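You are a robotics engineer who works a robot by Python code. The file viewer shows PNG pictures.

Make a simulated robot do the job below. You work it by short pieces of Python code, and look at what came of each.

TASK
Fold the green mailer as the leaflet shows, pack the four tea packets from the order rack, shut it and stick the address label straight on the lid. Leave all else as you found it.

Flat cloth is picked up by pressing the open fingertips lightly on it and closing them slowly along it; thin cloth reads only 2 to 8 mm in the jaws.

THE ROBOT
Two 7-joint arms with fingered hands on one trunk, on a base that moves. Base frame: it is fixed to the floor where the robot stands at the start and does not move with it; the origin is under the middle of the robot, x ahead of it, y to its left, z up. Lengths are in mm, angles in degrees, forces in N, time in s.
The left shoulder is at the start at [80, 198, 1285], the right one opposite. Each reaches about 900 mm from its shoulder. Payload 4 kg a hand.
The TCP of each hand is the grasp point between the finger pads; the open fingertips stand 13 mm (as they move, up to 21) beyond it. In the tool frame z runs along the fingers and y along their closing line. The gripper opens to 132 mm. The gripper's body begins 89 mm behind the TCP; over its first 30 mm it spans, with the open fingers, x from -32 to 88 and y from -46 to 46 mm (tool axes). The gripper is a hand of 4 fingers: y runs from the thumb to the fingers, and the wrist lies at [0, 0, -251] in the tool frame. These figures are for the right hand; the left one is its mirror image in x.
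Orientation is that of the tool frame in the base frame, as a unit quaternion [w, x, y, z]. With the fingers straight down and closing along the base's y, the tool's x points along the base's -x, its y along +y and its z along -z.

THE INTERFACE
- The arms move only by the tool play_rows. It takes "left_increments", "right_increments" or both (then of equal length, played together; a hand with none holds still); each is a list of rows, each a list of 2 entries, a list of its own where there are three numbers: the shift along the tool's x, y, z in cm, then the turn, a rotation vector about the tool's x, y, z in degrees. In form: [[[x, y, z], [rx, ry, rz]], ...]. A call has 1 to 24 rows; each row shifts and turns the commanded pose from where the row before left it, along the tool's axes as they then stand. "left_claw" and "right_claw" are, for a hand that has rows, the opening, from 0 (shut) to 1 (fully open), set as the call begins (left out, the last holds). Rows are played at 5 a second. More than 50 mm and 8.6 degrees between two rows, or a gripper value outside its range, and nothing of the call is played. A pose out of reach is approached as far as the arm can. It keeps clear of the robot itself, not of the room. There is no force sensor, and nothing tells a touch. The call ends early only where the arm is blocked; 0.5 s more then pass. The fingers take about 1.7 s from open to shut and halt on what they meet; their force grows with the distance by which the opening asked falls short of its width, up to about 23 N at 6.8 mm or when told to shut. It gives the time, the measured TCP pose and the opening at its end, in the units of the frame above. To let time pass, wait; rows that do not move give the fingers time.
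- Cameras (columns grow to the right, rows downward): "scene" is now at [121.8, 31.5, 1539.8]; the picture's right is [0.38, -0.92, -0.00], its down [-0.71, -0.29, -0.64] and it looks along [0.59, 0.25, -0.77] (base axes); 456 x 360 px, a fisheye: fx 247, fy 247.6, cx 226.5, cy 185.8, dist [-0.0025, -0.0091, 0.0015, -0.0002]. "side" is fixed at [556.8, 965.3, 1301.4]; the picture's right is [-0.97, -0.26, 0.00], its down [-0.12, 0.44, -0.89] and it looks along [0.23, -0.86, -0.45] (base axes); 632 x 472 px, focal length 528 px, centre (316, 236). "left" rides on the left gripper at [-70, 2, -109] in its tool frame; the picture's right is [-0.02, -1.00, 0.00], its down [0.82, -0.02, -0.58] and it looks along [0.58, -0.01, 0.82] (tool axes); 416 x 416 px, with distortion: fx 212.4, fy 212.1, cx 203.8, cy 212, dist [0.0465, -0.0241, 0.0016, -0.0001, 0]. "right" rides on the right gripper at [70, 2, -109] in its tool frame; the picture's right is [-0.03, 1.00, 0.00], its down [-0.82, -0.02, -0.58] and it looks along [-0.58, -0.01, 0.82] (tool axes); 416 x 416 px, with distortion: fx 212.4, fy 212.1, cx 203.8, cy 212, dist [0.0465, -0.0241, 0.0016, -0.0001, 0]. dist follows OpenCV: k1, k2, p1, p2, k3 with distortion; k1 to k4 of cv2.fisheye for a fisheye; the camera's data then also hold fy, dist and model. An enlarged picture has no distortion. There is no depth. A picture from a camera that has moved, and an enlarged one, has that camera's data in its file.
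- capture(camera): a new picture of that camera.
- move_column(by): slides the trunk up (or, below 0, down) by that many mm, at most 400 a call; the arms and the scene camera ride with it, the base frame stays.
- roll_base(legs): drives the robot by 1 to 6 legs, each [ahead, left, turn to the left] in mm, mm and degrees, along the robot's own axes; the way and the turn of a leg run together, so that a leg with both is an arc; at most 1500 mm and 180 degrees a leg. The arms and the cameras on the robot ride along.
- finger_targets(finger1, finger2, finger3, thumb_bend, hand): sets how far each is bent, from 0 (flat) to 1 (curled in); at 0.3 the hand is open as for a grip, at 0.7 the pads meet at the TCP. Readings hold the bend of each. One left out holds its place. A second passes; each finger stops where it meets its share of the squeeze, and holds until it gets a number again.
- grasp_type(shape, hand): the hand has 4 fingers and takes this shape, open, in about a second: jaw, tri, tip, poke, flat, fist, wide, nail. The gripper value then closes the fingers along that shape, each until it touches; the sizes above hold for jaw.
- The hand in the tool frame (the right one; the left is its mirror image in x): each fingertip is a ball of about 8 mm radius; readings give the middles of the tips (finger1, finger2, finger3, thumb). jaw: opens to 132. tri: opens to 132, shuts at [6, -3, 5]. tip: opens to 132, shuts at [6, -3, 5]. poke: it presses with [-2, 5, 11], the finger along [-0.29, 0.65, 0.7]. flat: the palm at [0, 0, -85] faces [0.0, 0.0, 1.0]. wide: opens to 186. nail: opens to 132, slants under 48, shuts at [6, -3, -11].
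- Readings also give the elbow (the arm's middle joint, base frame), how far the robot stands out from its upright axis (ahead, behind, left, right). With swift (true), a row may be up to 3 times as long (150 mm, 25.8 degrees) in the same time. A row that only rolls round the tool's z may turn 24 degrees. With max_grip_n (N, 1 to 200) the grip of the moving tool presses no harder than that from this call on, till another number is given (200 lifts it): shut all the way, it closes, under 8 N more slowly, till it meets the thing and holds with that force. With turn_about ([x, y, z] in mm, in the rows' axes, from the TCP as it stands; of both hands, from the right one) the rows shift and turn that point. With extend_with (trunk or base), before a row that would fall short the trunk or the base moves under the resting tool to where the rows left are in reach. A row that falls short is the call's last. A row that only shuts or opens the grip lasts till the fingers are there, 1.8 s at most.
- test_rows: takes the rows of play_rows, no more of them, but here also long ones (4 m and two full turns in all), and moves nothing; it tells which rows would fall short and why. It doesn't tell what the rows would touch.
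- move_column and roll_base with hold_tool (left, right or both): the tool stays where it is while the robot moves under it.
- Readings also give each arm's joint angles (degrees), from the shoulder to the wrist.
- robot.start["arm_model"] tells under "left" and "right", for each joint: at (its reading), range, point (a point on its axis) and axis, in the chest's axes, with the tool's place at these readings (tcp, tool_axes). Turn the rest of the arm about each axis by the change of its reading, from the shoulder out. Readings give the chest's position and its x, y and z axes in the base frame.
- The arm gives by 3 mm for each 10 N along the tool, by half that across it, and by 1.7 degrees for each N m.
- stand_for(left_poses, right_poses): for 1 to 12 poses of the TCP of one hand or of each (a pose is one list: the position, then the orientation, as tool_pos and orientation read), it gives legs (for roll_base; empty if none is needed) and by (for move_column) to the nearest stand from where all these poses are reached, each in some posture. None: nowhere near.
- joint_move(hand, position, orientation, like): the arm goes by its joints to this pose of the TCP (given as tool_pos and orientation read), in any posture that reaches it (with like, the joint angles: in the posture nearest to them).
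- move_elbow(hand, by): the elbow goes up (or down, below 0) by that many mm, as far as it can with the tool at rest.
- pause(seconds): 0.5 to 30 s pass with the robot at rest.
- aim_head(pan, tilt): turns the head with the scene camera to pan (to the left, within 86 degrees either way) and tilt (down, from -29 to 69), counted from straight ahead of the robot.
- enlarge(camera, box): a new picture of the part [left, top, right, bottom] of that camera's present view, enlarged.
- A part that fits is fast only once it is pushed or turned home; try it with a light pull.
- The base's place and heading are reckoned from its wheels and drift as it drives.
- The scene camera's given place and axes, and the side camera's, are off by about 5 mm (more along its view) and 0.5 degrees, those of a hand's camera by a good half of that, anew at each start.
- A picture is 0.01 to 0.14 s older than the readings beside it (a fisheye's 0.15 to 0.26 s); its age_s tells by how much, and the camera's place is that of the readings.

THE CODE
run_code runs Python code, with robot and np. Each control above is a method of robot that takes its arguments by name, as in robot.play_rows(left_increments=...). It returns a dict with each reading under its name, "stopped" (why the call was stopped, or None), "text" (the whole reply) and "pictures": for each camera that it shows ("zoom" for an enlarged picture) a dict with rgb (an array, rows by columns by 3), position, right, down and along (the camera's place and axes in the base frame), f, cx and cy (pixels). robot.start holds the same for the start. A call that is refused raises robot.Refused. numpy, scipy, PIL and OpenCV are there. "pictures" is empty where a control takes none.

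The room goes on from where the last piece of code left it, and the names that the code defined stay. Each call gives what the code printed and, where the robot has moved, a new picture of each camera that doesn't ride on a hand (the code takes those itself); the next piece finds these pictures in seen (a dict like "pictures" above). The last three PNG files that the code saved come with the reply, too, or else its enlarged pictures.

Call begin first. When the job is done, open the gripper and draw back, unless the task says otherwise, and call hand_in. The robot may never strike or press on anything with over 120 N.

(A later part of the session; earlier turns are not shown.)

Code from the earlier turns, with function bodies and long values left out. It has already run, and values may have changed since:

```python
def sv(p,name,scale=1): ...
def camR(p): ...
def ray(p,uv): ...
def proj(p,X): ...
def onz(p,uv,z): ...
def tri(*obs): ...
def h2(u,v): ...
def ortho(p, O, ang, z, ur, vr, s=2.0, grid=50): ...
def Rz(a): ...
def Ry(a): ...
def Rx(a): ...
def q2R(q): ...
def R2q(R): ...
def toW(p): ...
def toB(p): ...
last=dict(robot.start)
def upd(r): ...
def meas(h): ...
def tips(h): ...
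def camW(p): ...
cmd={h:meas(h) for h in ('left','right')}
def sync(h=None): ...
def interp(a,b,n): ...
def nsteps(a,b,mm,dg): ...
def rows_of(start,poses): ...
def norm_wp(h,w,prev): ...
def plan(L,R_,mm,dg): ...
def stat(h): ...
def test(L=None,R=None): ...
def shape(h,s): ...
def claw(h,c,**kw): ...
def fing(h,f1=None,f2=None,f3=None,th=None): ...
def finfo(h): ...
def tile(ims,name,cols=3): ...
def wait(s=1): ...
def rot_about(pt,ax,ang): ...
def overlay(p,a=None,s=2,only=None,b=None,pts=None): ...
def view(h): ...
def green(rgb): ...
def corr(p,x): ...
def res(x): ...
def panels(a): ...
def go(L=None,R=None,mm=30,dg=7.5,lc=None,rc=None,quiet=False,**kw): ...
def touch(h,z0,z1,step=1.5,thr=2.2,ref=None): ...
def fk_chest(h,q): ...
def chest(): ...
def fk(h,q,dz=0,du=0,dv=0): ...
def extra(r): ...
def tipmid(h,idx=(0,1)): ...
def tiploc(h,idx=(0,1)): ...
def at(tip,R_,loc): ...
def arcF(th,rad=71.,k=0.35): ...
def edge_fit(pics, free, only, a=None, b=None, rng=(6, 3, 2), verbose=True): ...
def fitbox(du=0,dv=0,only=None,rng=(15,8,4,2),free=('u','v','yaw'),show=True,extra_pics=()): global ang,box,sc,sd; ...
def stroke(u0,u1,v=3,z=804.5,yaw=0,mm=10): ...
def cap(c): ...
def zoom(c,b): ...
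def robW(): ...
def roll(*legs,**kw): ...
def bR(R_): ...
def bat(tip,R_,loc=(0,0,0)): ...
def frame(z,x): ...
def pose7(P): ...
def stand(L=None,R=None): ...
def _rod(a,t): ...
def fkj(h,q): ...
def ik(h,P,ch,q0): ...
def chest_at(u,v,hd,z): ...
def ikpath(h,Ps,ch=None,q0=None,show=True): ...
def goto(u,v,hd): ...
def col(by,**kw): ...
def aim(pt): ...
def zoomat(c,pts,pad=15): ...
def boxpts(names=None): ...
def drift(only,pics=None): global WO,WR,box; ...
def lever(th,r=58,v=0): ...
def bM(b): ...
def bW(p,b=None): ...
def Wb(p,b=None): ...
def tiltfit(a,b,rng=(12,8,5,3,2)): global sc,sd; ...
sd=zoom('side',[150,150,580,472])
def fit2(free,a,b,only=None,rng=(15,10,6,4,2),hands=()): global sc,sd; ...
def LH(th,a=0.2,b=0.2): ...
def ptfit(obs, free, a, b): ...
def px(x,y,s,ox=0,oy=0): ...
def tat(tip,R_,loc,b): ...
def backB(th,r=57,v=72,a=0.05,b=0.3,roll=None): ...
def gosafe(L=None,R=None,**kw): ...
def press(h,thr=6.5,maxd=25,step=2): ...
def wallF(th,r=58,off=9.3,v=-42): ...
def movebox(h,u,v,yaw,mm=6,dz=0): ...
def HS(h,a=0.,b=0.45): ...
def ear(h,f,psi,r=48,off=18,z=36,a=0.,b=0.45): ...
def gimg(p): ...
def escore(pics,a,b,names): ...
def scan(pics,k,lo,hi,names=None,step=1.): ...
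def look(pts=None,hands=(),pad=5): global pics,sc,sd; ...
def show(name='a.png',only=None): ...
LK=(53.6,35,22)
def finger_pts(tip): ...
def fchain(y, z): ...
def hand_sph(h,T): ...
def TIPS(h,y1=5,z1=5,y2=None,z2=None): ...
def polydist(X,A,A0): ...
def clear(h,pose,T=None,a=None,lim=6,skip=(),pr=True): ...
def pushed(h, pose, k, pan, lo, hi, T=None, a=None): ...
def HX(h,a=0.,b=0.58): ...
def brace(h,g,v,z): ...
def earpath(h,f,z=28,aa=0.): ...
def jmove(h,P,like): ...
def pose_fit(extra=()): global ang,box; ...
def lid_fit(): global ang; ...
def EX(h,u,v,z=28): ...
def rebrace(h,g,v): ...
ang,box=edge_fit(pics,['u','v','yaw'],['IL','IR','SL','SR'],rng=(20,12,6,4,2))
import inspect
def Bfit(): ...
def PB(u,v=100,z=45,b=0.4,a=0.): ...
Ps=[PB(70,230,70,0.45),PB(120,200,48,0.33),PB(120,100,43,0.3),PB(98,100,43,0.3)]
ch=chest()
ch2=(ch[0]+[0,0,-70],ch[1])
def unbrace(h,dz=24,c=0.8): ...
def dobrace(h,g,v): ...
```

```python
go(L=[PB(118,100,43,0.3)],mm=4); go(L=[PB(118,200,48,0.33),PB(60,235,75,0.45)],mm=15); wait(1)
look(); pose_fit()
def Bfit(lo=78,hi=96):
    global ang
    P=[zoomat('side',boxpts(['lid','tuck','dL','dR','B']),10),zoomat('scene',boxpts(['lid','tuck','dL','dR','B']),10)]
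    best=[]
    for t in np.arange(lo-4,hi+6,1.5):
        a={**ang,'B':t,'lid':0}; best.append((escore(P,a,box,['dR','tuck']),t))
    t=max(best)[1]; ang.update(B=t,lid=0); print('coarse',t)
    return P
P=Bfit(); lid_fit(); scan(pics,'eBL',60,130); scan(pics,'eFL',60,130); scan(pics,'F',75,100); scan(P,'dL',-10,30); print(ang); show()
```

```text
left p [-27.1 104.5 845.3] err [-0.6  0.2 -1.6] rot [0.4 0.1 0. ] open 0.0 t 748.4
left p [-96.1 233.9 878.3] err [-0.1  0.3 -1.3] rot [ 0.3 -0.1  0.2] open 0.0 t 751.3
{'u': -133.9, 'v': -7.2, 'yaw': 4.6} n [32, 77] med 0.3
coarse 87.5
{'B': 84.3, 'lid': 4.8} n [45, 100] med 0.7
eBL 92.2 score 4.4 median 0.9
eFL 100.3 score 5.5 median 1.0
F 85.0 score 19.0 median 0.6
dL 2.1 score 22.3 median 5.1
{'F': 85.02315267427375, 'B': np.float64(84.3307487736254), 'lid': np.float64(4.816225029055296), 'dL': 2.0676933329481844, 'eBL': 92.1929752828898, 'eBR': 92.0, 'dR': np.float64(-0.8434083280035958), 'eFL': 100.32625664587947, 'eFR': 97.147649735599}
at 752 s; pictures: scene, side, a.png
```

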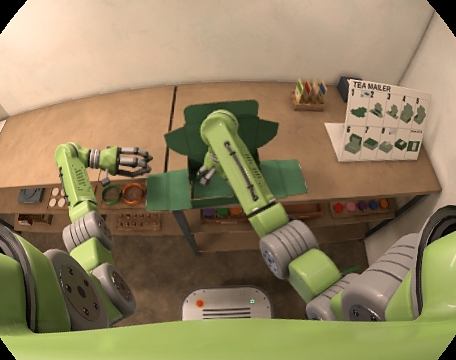

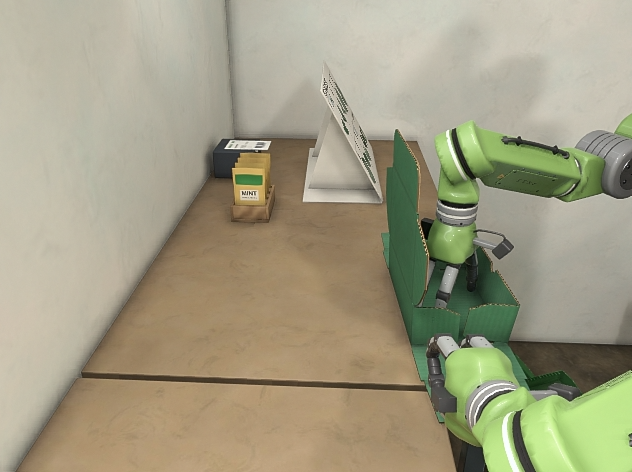

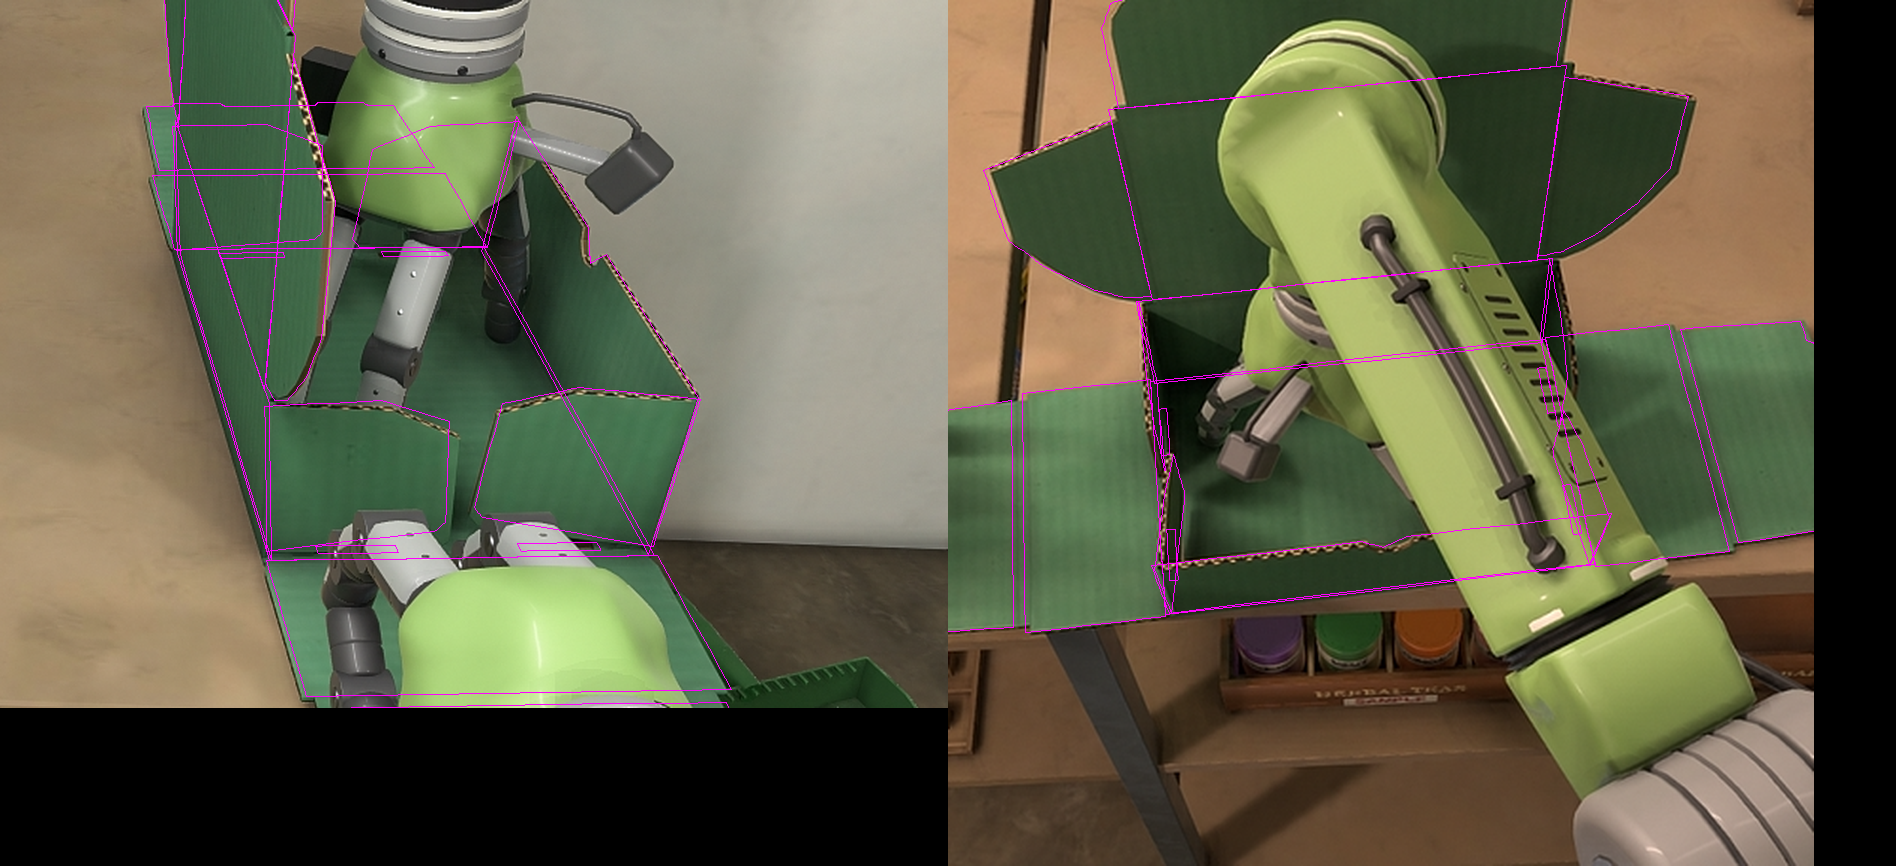

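```python
print(LK)
for y in (5,20,38,55,74): print(y,np.round(fchain(y,5)).tolist())
print({k:(v['range']) for k,v in enumerate(robot.start['arm_model']['left']['joints'])} if 'joints' in robot.start['arm_model']['left'] else robot.start['arm_model']['left'])
print(last['trunk travel left (down, up)'], last['stands out'])
unbrace('right',c=0.7)
gosafe(R=[brace('right',0,-25,25),brace('right',60,-48,25)],mm=15); 
look(); ang.update(B=86,lid=2); ang,box=edge_fit(pics,['u','v','yaw','lid'],['IL','IR','SL','SR','dL','dR','tuck'],rng=(6,4,2)); show()
```

```text
(53.6, 35, 22)
5 [[32.0, -91.0], [40.0, -38.0], [24.0, -7.0], [5.0, 5.0]]
20 [[32.0, -91.0], [50.0, -41.0], [38.0, -8.0], [20.0, 5.0]]
38 [[32.0, -91.0], [60.0, -45.0], [54.0, -11.0], [38.0, 5.0]]
55 [[32.0, -91.0], [65.0, -49.0], [66.0, -14.0], [55.0, 5.0]]
74 [[32.0, -91.0], [67.0, -51.0], [77.0, -17.0], [74.0, 5.0]]
{'at': [36.4, -40.81, 96.44, 62.45, 72.31, -161.55, 125.71], 'range': [[-107.0, 107.0], [-66.0, 124.0], [-26.0, 95.0], [2.0, 147.0], [-164.0, 164.0], [-164.0, 164.0], [-172.0, 172.0]], 'point': [[63.6, 196.7, 99.7], [64.8, 196.7, -0.4], [-22.1, 131.7, -128.6], [106.7, 226.0, -192.1], [189.5, 287.2, -176.9], [335.6, 395.8, -77.4], [337.3, 396.0, -147.4]], 'axis': [[-0.0119, -0.0006, 0.9999], [0.5934, -0.8049, 0.0065], [0.5934, -0.8049, 0.0065], [0.5934, -0.8049, 0.0065], [-0.7045, -0.5233, -0.4794], [-0.5174, -0.7044, 0.486], [-0.0233, -0.0032, 0.9997]], 'slides': [False, False, False, False, False, False, False], 'tcp': [341.5, 396.6, -328.7], 'tool_axes': [[-0.9997, 0.0007, -0.0233], [0.0006, 1.0, 0.0032], [0.0233, 0.0032, -0.9997]]}
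[-666.0, 174.0] [574.0, 275.0, 513.0, 287.0]
right p [-129.7  -57.7  832.4] err [ 0.3 -2.6 -0.1] rot [-0.   0.1  0. ] open 89.5 t 758.0
{'u': -132.8, 'v': -10.8, 'yaw': 4.8, 'lid': 2.8} n [73, 117] med 0.55
at 758 s; pictures: scene, side, a.png
```

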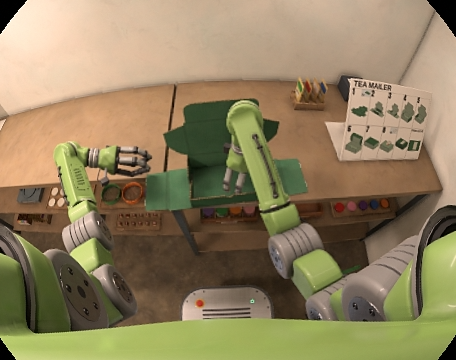

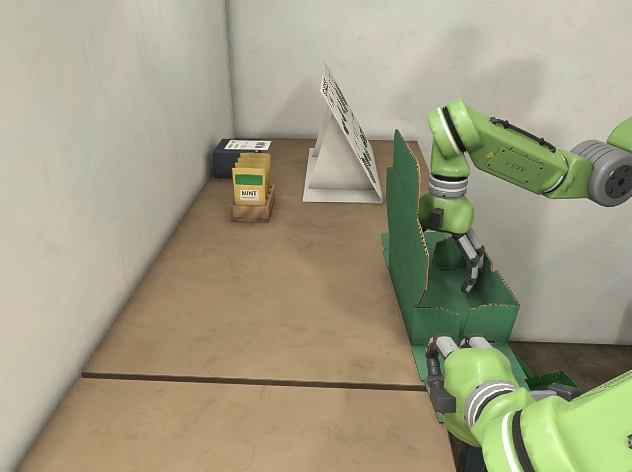

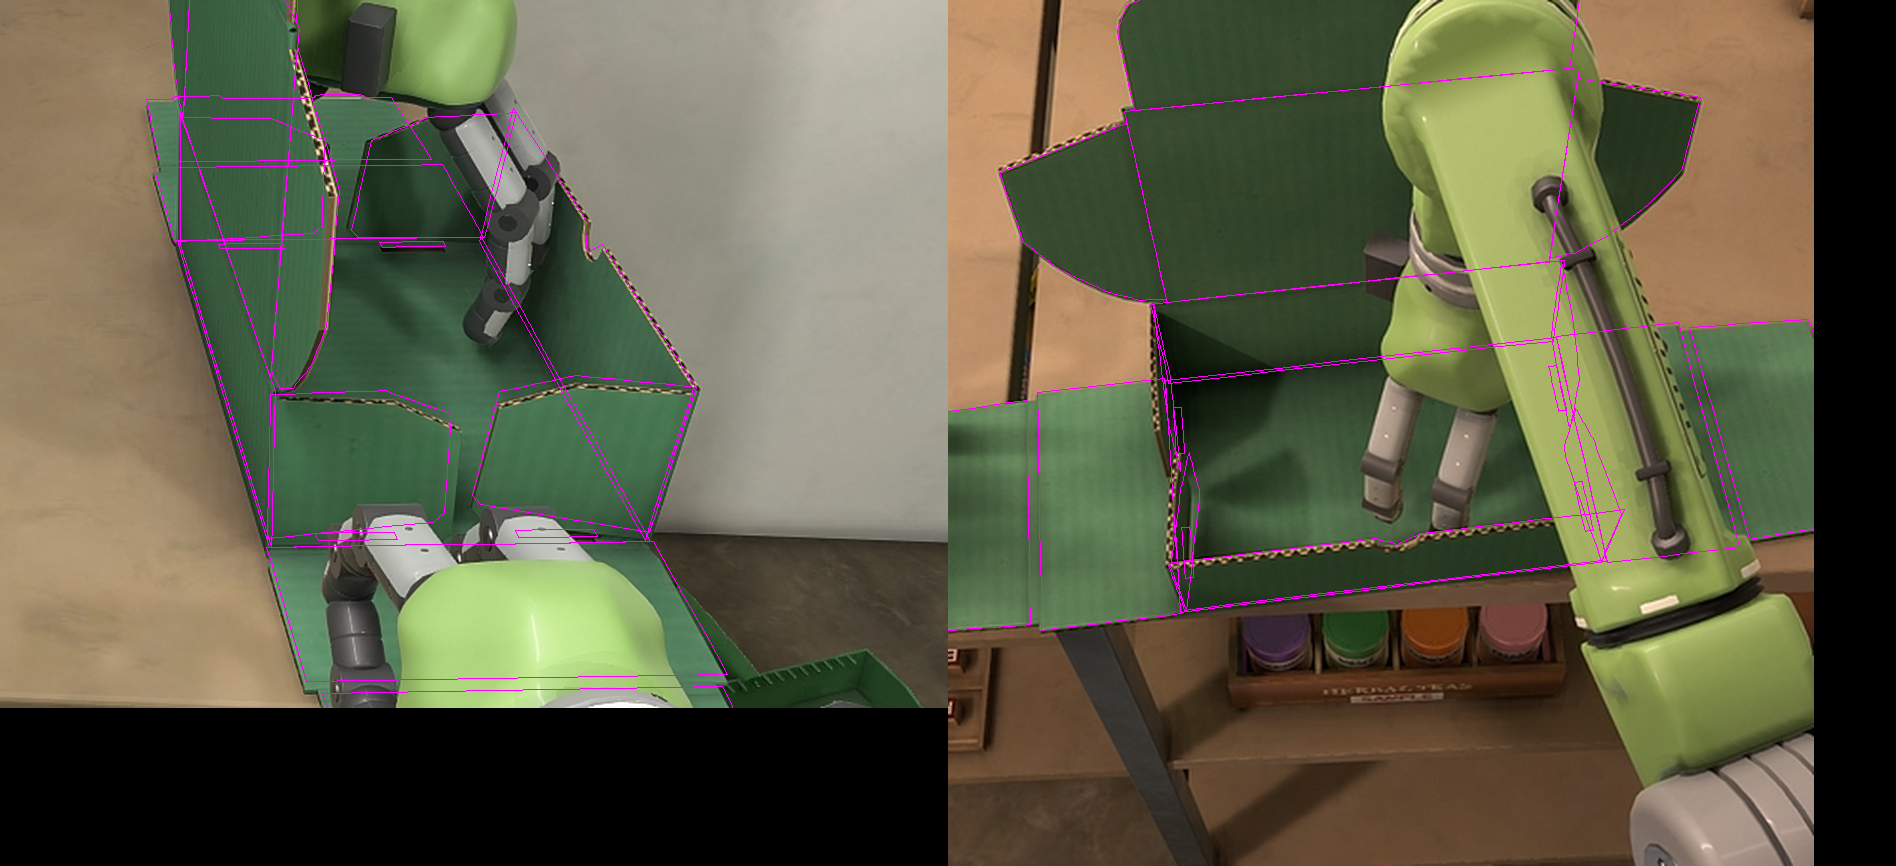

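```python
gosafe(L=[PB(0,270,130,0.7)],mm=20)
FT={}
for b in (0.3,0.4,0.5,0.6,0.7):
    fing('left',b,b,0.3,0.3); wait(0.8); FT[b]=last['left_fingertips'][0]; print(b,last['left_bend'],last['left_fingertips'])
for b in (0.7,0.75,0.8,0.85,0.9):
    fing('left',0.3,0.3,b,b); wait(1.2); print(b,last['left_bend'],last['left_fingertips'])
for b in (0.2,0.1):
    fing('left',b,b,0.7,0.7); wait(1.2); print(b,last['left_bend'],last['left_fingertips'])
shape('left','nail'); claw('left',0.2); wait(1.5); finfo('left')
```

```text
left p [-156.7  261.   934.8] err [-1.  -1.4 -0.6] rot [ 0.5 -0.1  0.4] open 0.0 t 759.4
0.3 [0.3, 0.3, 0.3, 0.3] [[-18.0, 73.7, 4.9], [17.3, 74.1, 4.6], [18.2, -74.3, 4.7], [-18.6, -74.2, 5.6]]
0.4 [0.4, 0.4, 0.3, 0.31] [[-17.7, 57.7, 6.0], [17.2, 58.0, 4.3], [18.2, -74.3, 4.7], [-18.6, -74.2, 5.6]]
0.5 [0.5, 0.5, 0.3, 0.31] [[-17.2, 40.9, 5.0], [17.9, 41.0, 5.4], [18.2, -74.3, 4.7], [-18.0, -74.4, 4.6]]
0.6 [0.6, 0.6, 0.3, 0.32] [[-18.1, 24.9, 5.3], [17.4, 24.3, 4.7], [18.2, -74.3, 4.7], [-17.9, -76.9, 4.6]]
0.7 [0.7, 0.7, 0.3, 0.31] [[-17.6, 7.9, 4.9], [18.2, 8.0, 4.8], [18.2, -74.3, 4.7], [-18.3, -78.2, 3.5]]
0.7 [0.3, 0.3, 0.7, 0.7] [[-18.0, 73.7, 4.9], [17.7, 74.3, 5.2], [18.2, -8.4, 5.3], [-18.1, -9.5, 5.0]]
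0.75 [0.3, 0.3, 0.75, 0.75] [[-18.0, 73.7, 4.9], [17.7, 74.3, 5.2], [17.7, 1.5, -0.2], [-17.8, 0.9, -0.6]]
0.8 [0.3, 0.3, 0.8, 0.79] [[-18.0, 73.7, 4.9], [17.7, 74.3, 5.2], [18.2, 7.1, -7.9], [-18.0, 9.1, -6.1]]
0.85 [0.3, 0.3, 0.85, 0.9] [[-18.0, 73.7, 4.9], [17.7, 74.3, 5.2], [18.0, 13.7, -17.3], [-18.3, 18.0, -25.3]]
0.9 [0.3, 0.3, 0.9, 0.95] [[-18.0, 73.7, 4.9], [17.7, 74.3, 5.2], [17.3, 18.6, -26.0], [-17.9, 21.4, -31.7]]
0.2 [0.2, 0.2, 0.7, 0.7] [[-18.1, 84.0, 0.9], [18.3, 84.0, 1.3], [18.2, -8.3, 5.1], [-17.7, -8.8, 5.5]]
0.1 [0.1, 0.1, 0.7, 0.71] [[-17.8, 94.1, -5.2], [17.9, 93.9, -6.7], [18.2, -8.3, 5.1], [-17.7, -8.8, 5.5]]
left nail 27.0 [0.67, 0.67, 0.67, 0.52] [[-17.8, 22.5, -10.7], [18.5, 21.9, -11.0], [18.0, -20.5, -11.5], [-18.1, -20.9, -10.4]]
at 790 s; pictures: scene, side
```

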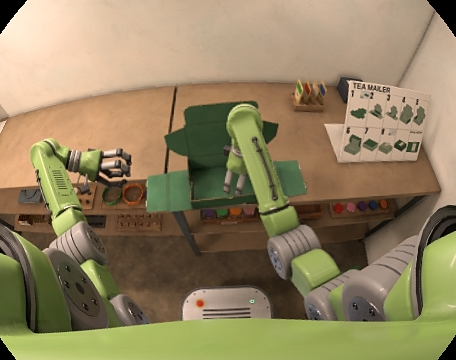

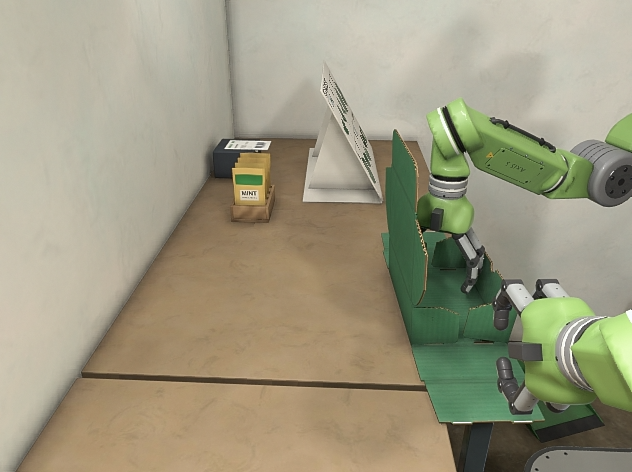

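```python
def HP(h,psi):
    s=1 if h=='left' else -1; p=np.radians(psi); return frame([0,-s*np.cos(p),-np.sin(p)],[s,0,0])
def SP(h,v,z,psi,loc,u=0.):
    s=1 if h=='left' else -1; return bat([u,s*v,z],HP(h,psi),[0,loc[0],loc[1]])
def pol(c,r,a): return c[0]+r*np.cos(np.radians(a)), c[1]+r*np.sin(np.radians(a))
H0=(113.9,-1.3)
LB=(-21.,-11.)
def hookpath(h,u=-15): 
    return [SP(h,300,10,32,LB,u),SP(h,290,-22,32,LB,u),SP(h,247,-20,32,LB,u)]+[SP(h,*pol(H0,133,c),np.interp(c,[0,55],[32,8]),LB,u) for c in (-4,5,15,25,35,45,55)]
T=TIPS('left',84,1,21,-11)
Ps=hookpath('left')
for P,c in zip(Ps,[-9,-9,-9,-4,5,15,25,35,45,55]):
    S=max(0,c+4-5); a={**ang,'SL':S,'IL':10 if c>0 else 0}
    print(c,end=''); clear('left',P,T,a,lim=12)
ikpath('left',Ps)
for g in (45,50,55):
    clear('right',brace('right',g,-45,7),TIPS('right',60,5),lim=10)
```

```text
-9  
-9  
-9  IL 9.4 f3distTIP [  3. 247.  -1.] [0. 0. 1.]
-4  IL -0.0 f3distTIP [  3. 247.  -1.] [0. 0. 1.]
5  IL -1.6 f4distTIP [-33. 245.  18.] [ 0.  -0.2  1. ]
15  IL -1.6 f3distTIP [  3. 239.  40.] [ 0.  -0.4  0.9]
25  IL -1.6 f3distTIP [  3. 230.  61.] [ 0.  -0.6  0.8]
35  IL -1.6 f3distTIP [  3. 218.  81.] [ 0.  -0.7  0.7]
45  IL -1.6 f3distTIP [  3. 202.  97.] [-0.  -0.8  0.6]
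55  IL -1.6 f4distTIP [-33. 183. 111.] [-0.  -0.9  0.4]
[  37.    1.   48.   38.  118. -154.  -46.] e 0.5 J3 [-550.  205. 1093.] J4 [-430.  295. 1010.] J6 [-189.  479.  958.]
[  36.    4.   39.   42.  112. -148.  -53.] e 0.0 J3 [-543.  210. 1094.] J4 [-430.  292.  993.] J6 [-188.  469.  926.]
[  31.   -2.   40.   48.  109. -142.  -52.] e 0.0 J3 [-556.  201. 1093.] J4 [-443.  269.  984.] J6 [-184.  426.  928.]
[  31.   -3.   42.   48.  111. -144.  -50.] e 0.1 J3 [-559.  199. 1093.] J4 [-444.  268.  986.] J6 [-184.  426.  937.]
[  32.   -4.   47.   47.  117. -148.  -46.] e 0.0 J3 [-562.  197. 1094.] J4 [-443.  270.  993.] J6 [-185.  431.  951.]
[  33.   -5.   51.   43.  124. -152.  -41.] e 0.0 J3 [-564.  195. 1094.] J4 [-442.  273. 1002.] J6 [-185.  437.  958.]
[  33.   -6.   54.   40.  131. -154.  -37.] e 0.0 J3 [-567.  194. 1094.] J4 [-441.  274. 1009.] J6 [-185.  438.  963.]
[  32.   -8.   57.   38.  137. -155.  -34.] e 0.0 J3 [-570.  192. 1095.] J4 [-442.  272. 1013.] J6 [-185.  433.  967.]
[  31.   -9.   59.   38.  141. -154.  -33.] e 0.0 J3 [-574.  190. 1095.] J4 [-444.  268. 1015.] J6 [-184.  425.  967.]
[  30.  -11.   60.   38.  143. -151.  -33.] e 0.0 J3 [-578.  188. 1096.] J4 [-447.  262. 1013.] J6 [-183.  412.  964.]
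  base -1.0 f1distTIP [-55. -15.  -1.] [ 0. -0. -1.]; F 3.0 f1mid [-75.  -9.  26.] [-1.  -0.  -0.1]; B 2.5 f3mid [ 74. -81.  26.] [ 1.  -0.  -0.1]; lid 8.0 f3prox [ 77. -79.  69.] [ 0.9 -0.   0.4]; eBR -6.5 f4mid [  36. -111.   27.] [-0. -1.  0.]; SR 6.8 f4distTIP [  30. -114.   -1.] [ 0.  -0.9 -0.5]; table 1.5 f1distTIP 
  base -1.0 f1distTIP [-58. -20.  -1.] [ 0.  0. -1.]; F 0.1 f1mid [-75. -14.  26.] [-1.   0.  -0.1]; B -0.4 f3mid [ 74. -76.  26.] [ 1.  -0.  -0.1]; lid 5.5 f3prox [ 77. -74.  69.] [ 0.9 -0.   0.4]; eBR -2.9 f4mid [  41. -111.   27.] [-0. -1.  0.]; SR 9.2 f4distTIP [  34. -114.   -1.] [-0.  -0.9 -0.4]; table 1.5 f1distTIP 
  base -1.0 f1distTIP [-59. -25.  -1.] [ 0. -0. -1.]; F -2.4 f1mid [-75. -20.  26.] [-1.   0.  -0.1]; B -2.8 f3mid [ 75. -70.  26.] [ 1.  -0.  -0.1]; lid 3.4 f3prox [ 77. -68.  69.] [0.9 0.  0.5]; eBR 1.1 f4mid [  46. -111.   27.] [-0. -1.  0.]; table 1.5 f1distTIP
at 790 s; pictures: none, as the robot has not moved
```

```python
clear('right',brace('right',55,-42,7),TIPS('right',50,5),lim=10)
claw('right',0.64); go(R=[brace('right',55,-42,18)],quiet=True); sync('right'); go(R=[brace('right',55,-42,13)],quiet=True); wait(0.7); press('right',7); print(Wb(tips('right')))
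fing('left',0.2,0.2); wait(1); finfo('left')
gosafe(L=[SP('left',310,70,32,LB,-15)]+Ps[:2],mm=15); sync('left')
go(L=[Ps[2]],mm=8); print(Wb(tips('left')))
look(np.array([[-90,100,-30],[90,100,150],[-90,330,-30],[90,330,150]])); show()
```

```text
base -1.0 f1distTIP [-51. -28.  -1.] [ 0.  0. -1.]; F 2.9 f1mid [-75. -21.  24.] [-1.   0.  -0.1]; B 2.4 f3mid [ 74. -63.  24.] [ 1.  -0.  -0.1]; lid 6.0 f3prox [ 77. -64.  69.] [0.9 0.  0.5]; eBR 5.9 f4prox [  41. -111.   60.] [-0. -1.  0.]; table 1.5 f1distTIP 
[(818.5, 0.6), (816.5, 1.3), (814.5, 2.8), (812.5, 5.0), (810.5, 6.9), (808.5, 9.0)]
[[-49.7 -28.6   9.4]
 [-28.8   0.8  10. ]
 [ 52.3 -57.1  10.6]
 [ 33.1 -86.6  10.3]]
left fingers 72.6 [0.35, 0.34, 0.67, 0.45] [[-18.6, 65.9, 4.2], [18.6, 68.0, 4.4], [18.0, -20.5, -11.5], [-18.1, -20.9, -10.4]]
left p [-170.2  257.6  791.7] err [ 0.   1.1 -0.8] rot [ 0.4  0.3 -0.1] open 90.6 t 802.4
left p [-165.7  213.9  795.4] err [0.9 0.2 0.9] rot [ 0.1 -0.1  0. ] open 90.6 t 804.1
[[-31.9 181.3  63.4]
 [  3.2 181.1  63.4]
 [  4.  247.3 -18.3]
 [-32.1 246.6 -19.3]]
at 804 s; pictures: scene, side, a.png
```

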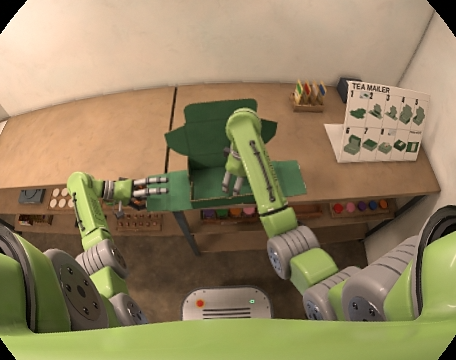

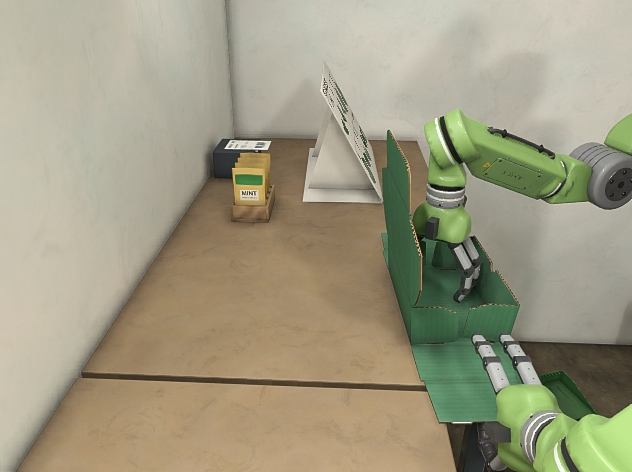

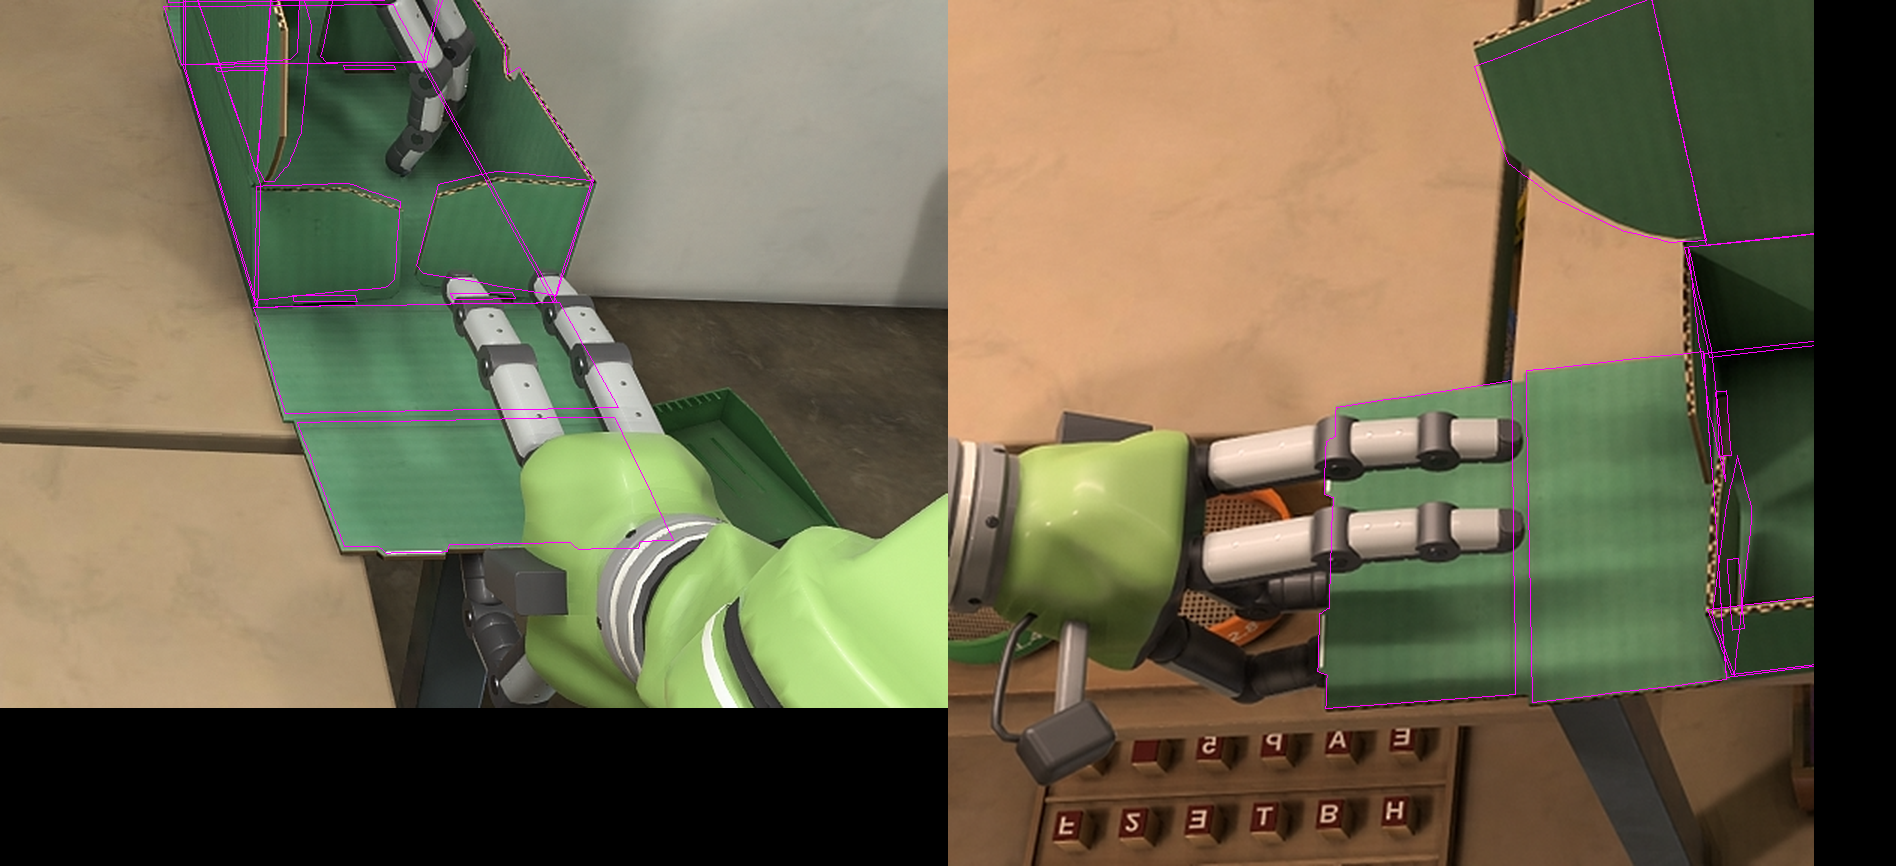

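```python
go(L=Ps[3:],mm=5,dg=3); wait(0.5); print(Wb(tips('left')))
SIDE=np.array([[-90,20,0],[90,20,170],[-90,280,0],[90,280,170]])
ang.update(SL=52,IL=15)
look(SIDE); show(); stat('right')
```

```text
left p [-162.9  162.6  929.3] err [-0.4 -1.1 -0.1] rot [ 0.2 -0.4  0.1] open 91.0 t 811.5
[[-33.7 162.6 209.5]
 [  1.4 162.4 209.8]
 [  2.7 189.6 107.8]
 [-33.3 188.6 107.4]]
Traceback (most recent call last):
  File "code116", line 4, in <module>
    look(SIDE); show(); stat('right')
    ~~~~^^^^^^
  File "code77", line 32, in look
    pts=bW(LOW if pts is None else pts); sd=zoomat('side',pts,pad); sc=zoomat('scene',pts,pad); pics=[sd,sc]+[cap(h) for h in hands]
                                            ~~~~~~^^^^^^^^^^^^^^^^
  File "code39", line 12, in zoomat
    p=cap(c); uv=proj(p,pts); H,W_=p['rgb'].shape[:2]; a=uv.min(0)-pad;b=uv.max(0)+pad
  File "code31", line 6, in cap
    if c=='side': p.update(SIDE)
                  ~~~~~~~~^^^^^^
ValueError: dictionary update sequence element #0 has length 3; 2 is required
at 812 s; pictures: scene, side
```

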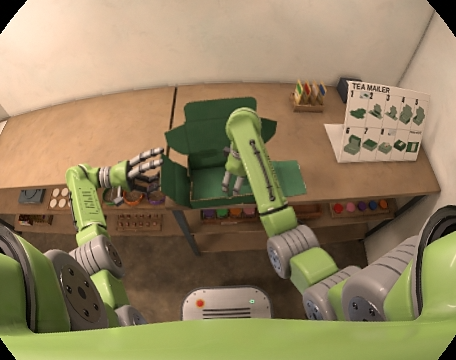

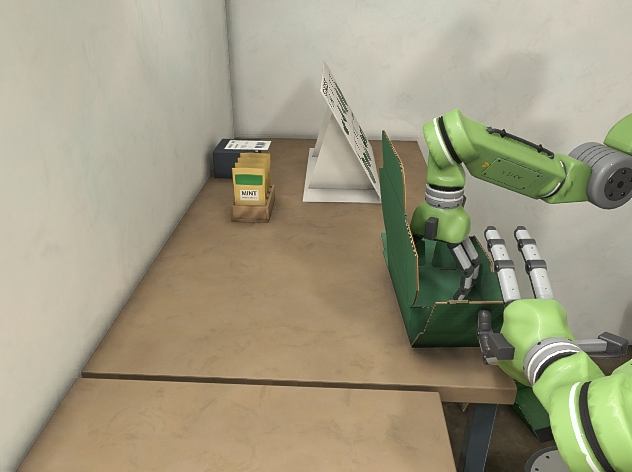

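```python
SREG=SIDE.copy()
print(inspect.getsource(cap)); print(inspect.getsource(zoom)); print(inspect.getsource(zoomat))
np.set_printoptions(precision=5)
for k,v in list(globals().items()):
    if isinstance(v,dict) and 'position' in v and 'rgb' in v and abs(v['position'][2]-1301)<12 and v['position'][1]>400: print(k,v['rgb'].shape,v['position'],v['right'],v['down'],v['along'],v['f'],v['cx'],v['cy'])
np.set_printoptions(precision=1)
```

```text
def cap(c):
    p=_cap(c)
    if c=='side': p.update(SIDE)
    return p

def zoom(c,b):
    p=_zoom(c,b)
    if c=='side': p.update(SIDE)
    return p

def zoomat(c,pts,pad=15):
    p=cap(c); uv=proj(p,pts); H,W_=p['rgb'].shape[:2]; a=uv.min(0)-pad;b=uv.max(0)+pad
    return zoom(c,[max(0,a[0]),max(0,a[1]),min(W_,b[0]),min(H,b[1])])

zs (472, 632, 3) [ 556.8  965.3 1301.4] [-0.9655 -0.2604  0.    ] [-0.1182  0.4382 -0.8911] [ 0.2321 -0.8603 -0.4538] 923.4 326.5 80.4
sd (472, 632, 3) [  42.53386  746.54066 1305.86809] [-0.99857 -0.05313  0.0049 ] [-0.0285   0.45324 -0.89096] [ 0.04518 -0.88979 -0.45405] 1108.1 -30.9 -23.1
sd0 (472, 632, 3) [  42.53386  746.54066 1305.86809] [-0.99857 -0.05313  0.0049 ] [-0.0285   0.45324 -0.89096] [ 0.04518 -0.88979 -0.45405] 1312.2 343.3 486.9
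at 812 s; pictures: none, as the robot has not moved
```

```python
SIDE={k:np.array(sd[k]).copy() for k in ('position','right','down','along')}
_SIDE_BACKUP={k:v.copy() for k,v in SIDE.items()}
look(SREG); show(); stat('right')
```

```text
right p [-126.6  -54.9  817.4] err [ 2.7 -2.2  8.9] rot [0.5 0.1 0.1] open 85.2 t 812.0
at 812 s; pictures: a.png
```

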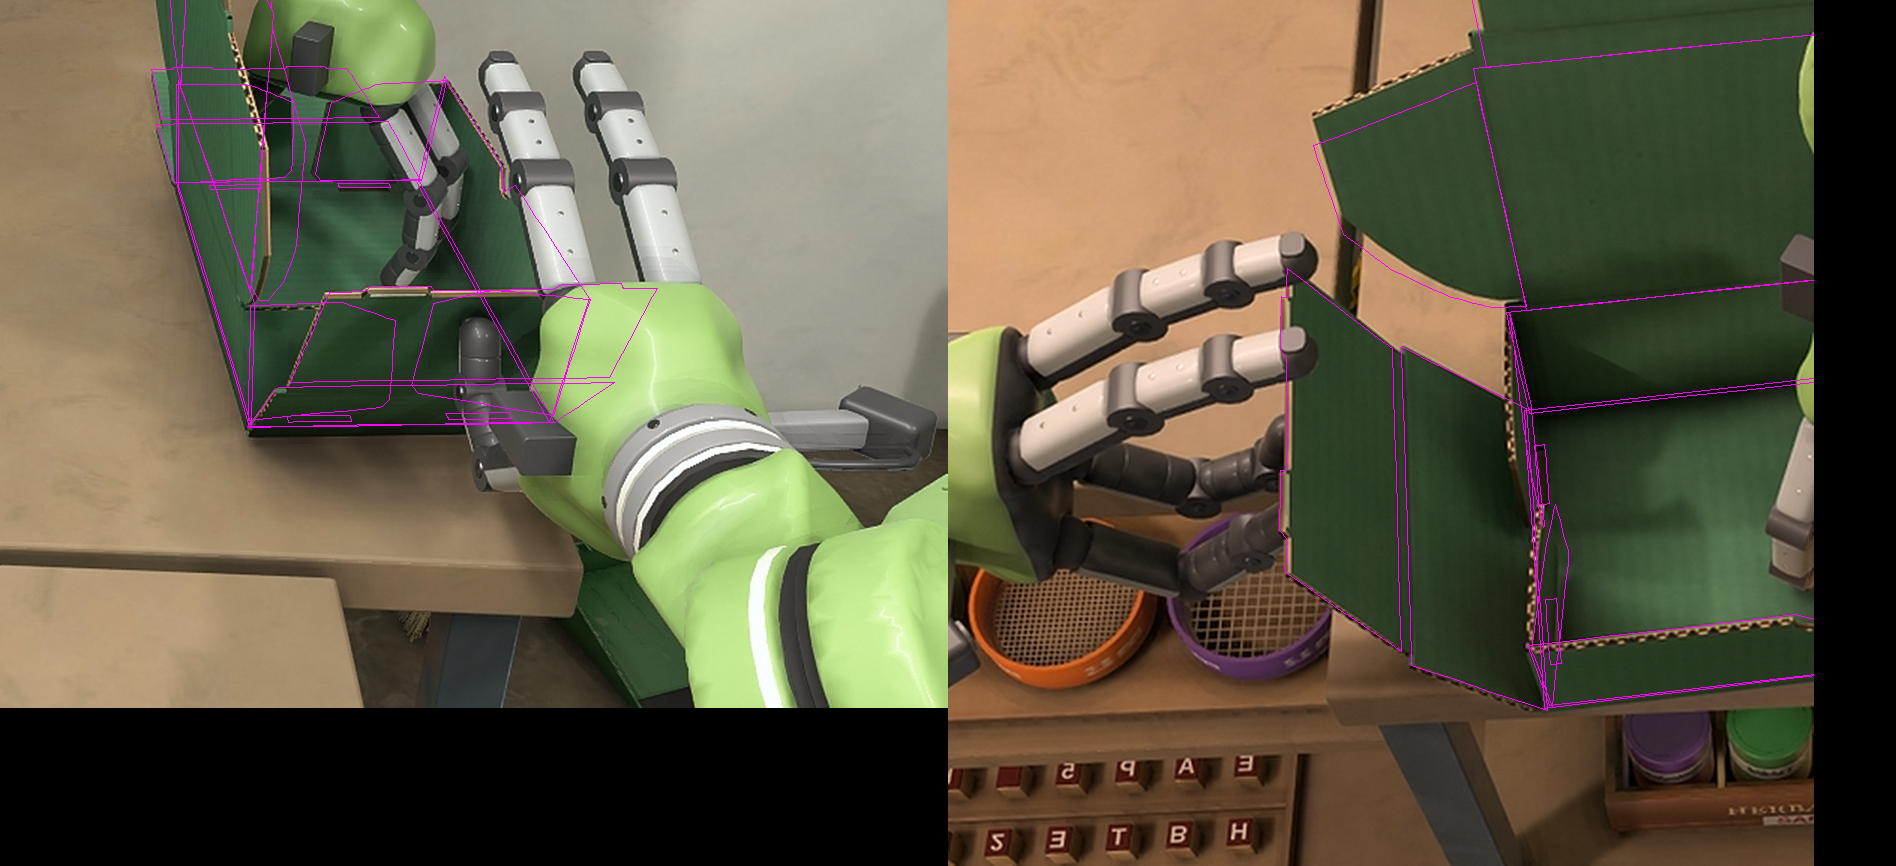

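```python
go(L=[SP('left',*pol(H0,133,c),p,LB,-12) for c,p in ((65,10),(75,13),(85,16),(92,18))],mm=5,dg=3); wait(0.5); print(Wb(tips('left')))
ang.update(SL=88,IL=18); look(SREG); show('b.png')
go(L=[SP('left',*pol(H0,133,70),15,LB,-12),SP('left',235,100,20,LB,-5),SP('left',285,50,20,LB,0)],mm=10); sync('left')
def Apos(phi,r=56,off=9.3):
    f=np.radians(phi); H2=np.array([113.9-6.05*np.sin(f/2),71.3+6.05*np.cos(f/2)])
    return H2+r*np.array([-np.sin(f),np.cos(f)])+off*np.array([np.cos(f),np.sin(f)])
def pinch(h,A,B,LBn=(-14.6,-11.),u=0):
    d=np.array(A)-np.array(B); L=np.linalg.norm(d); dz=5-LBn[1]; dy=np.sqrt(L*L-dz*dz)
    psi=np.degrees(np.arctan2(-d[0],d[1])-np.arctan2(dz,dy)); yA=dy+LBn[0]
    return SP(h,B[0],B[1],psi,LBn,u),psi,yA
for phi in (45,60,75,90,105,120,135,150,165,180):
    P,psi,yA=pinch('left',Apos(phi,np.interp(phi,[135,180],[56,52])),(122.5,np.interp(phi,[100,180],[46,38])))
    print(phi,round(psi),round(yA),end=''); clear('left',P,TIPS('left',yA,5,14.6,-11),{**ang,'SL':90,'IL':phi},lim=6)
look(SREG); ang.update(SL=52,IL=0); ang,_=edge_fit(pics,['SL','IL'],['SL','IL'],rng=(10,6,3)); show()
```

```text
left p [-151.9   78.8  951.8] err [ 0.6 -1.4  1.1] rot [ 0.4 -0.2  0.3] open 90.8 t 816.3
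[[-29.2  63.5 228.3]
 [  5.9  63.5 228.5]
 [  6.6 108.4 132.8]
 [-29.5 108.5 132.6]]
left p [-156.6  255.4  869. ] err [-1.5 -0.3  0.5] rot [-0.2 -0.4  0.5] open 91.0 t 821.6
45 19 73  eBL 3.5 f3distTIP [ 18. 110.  46.] [ 0. -1. -0.]; SL -0.7 f3distTIP [ 18. 114.  46.] [-0. -1.  0.]; IL 0.0 f1distTIP [-18.  72. 116.] [-0.  -0.7 -0.7]
60 29 71  eBL 3.5 f3distTIP [ 18. 110.  46.] [ 0. -1. -0.]; SL -0.7 f3distTIP [ 18. 114.  46.] [-0. -1.  0.]; IL 0.0 f1distTIP [-18.  62. 105.] [-0.  -0.5 -0.9]
75 39 67  eBL 3.5 f3distTIP [ 18. 110.  46.] [ 0. -1. -0.]; SL -0.7 f3distTIP [ 18. 114.  46.] [-0. -1.  0.]; IL 0.0 f1distTIP [-18.  56.  91.] [ 0.  -0.3 -1. ]
90 49 63  eBL 3.5 f3distTIP [ 18. 110.  46.] [ 0. -1. -0.]; SL -0.7 f3distTIP [ 18. 114.  46.] [-0. -1.  0.]; IL 0.0 f1distTIP [-18.  54.  76.] [-0.  0. -1.]
105 59 58  eBL 3.5 f3distTIP [ 18. 110.  45.] [ 0. -1. -0.]; SL -0.7 f3distTIP [ 18. 114.  46.] [-0. -1.  0.]; IL 0.0 f1distTIP [-18.  55.  60.] [ 0.   0.3 -1. ]
120 68 51  eBL 3.5 f3distTIP [ 18. 110.  44.] [ 0. -1. -0.]; SL -0.7 f3distTIP [ 18. 114.  44.] [-0. -1.  0.]; IL 0.0 f2distTIP [18. 60. 46.] [-0.   0.5 -0.9]
135 76 44  eBL 3.5 f3distTIP [ 18. 110.  42.] [ 0. -1. -0.]; SL -0.7 f3distTIP [ 18. 114.  42.] [-0. -1.  0.]; IL 0.0 f1distTIP [-18.  69.  34.] [-0.   0.7 -0.7]
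150 84 34  eBL 3.5 f3distTIP [ 18. 110.  41.] [ 0. -1. -0.]; SL -0.7 f3distTIP [ 18. 114.  41.] [-0. -1.  0.]; IL 0.0 f1distTIP [-18.  81.  26.] [ 0.   0.9 -0.5]
165 91 23  eBL 3.5 f3distTIP [ 18. 110.  39.] [ 0. -1. -0.]; SL -0.7 f3distTIP [ 18. 114.  40.] [-0. -1.  0.]; IL 0.0 f1distTIP [-18.  94.  21.] [ 0.   1.  -0.3]
180 96 11  eFL -6.3 f1distTIP [-17. 102.  19.] [0.2 1.  0. ]; eBL 1.9 f2distTIP [ 18. 110.  19.] [-0.  1.  0.]; SL -0.7 f3distTIP [ 18. 114.  38.] [-0. -1.  0.]; IL 0.0 f1distTIP [-18. 108.  19.] [-0.  1.  0.]
{'SL': 55.2, 'IL': 6.7} n [17, 72] med 0.64
at 822 s; pictures: scene, side, b.png, a.png
```

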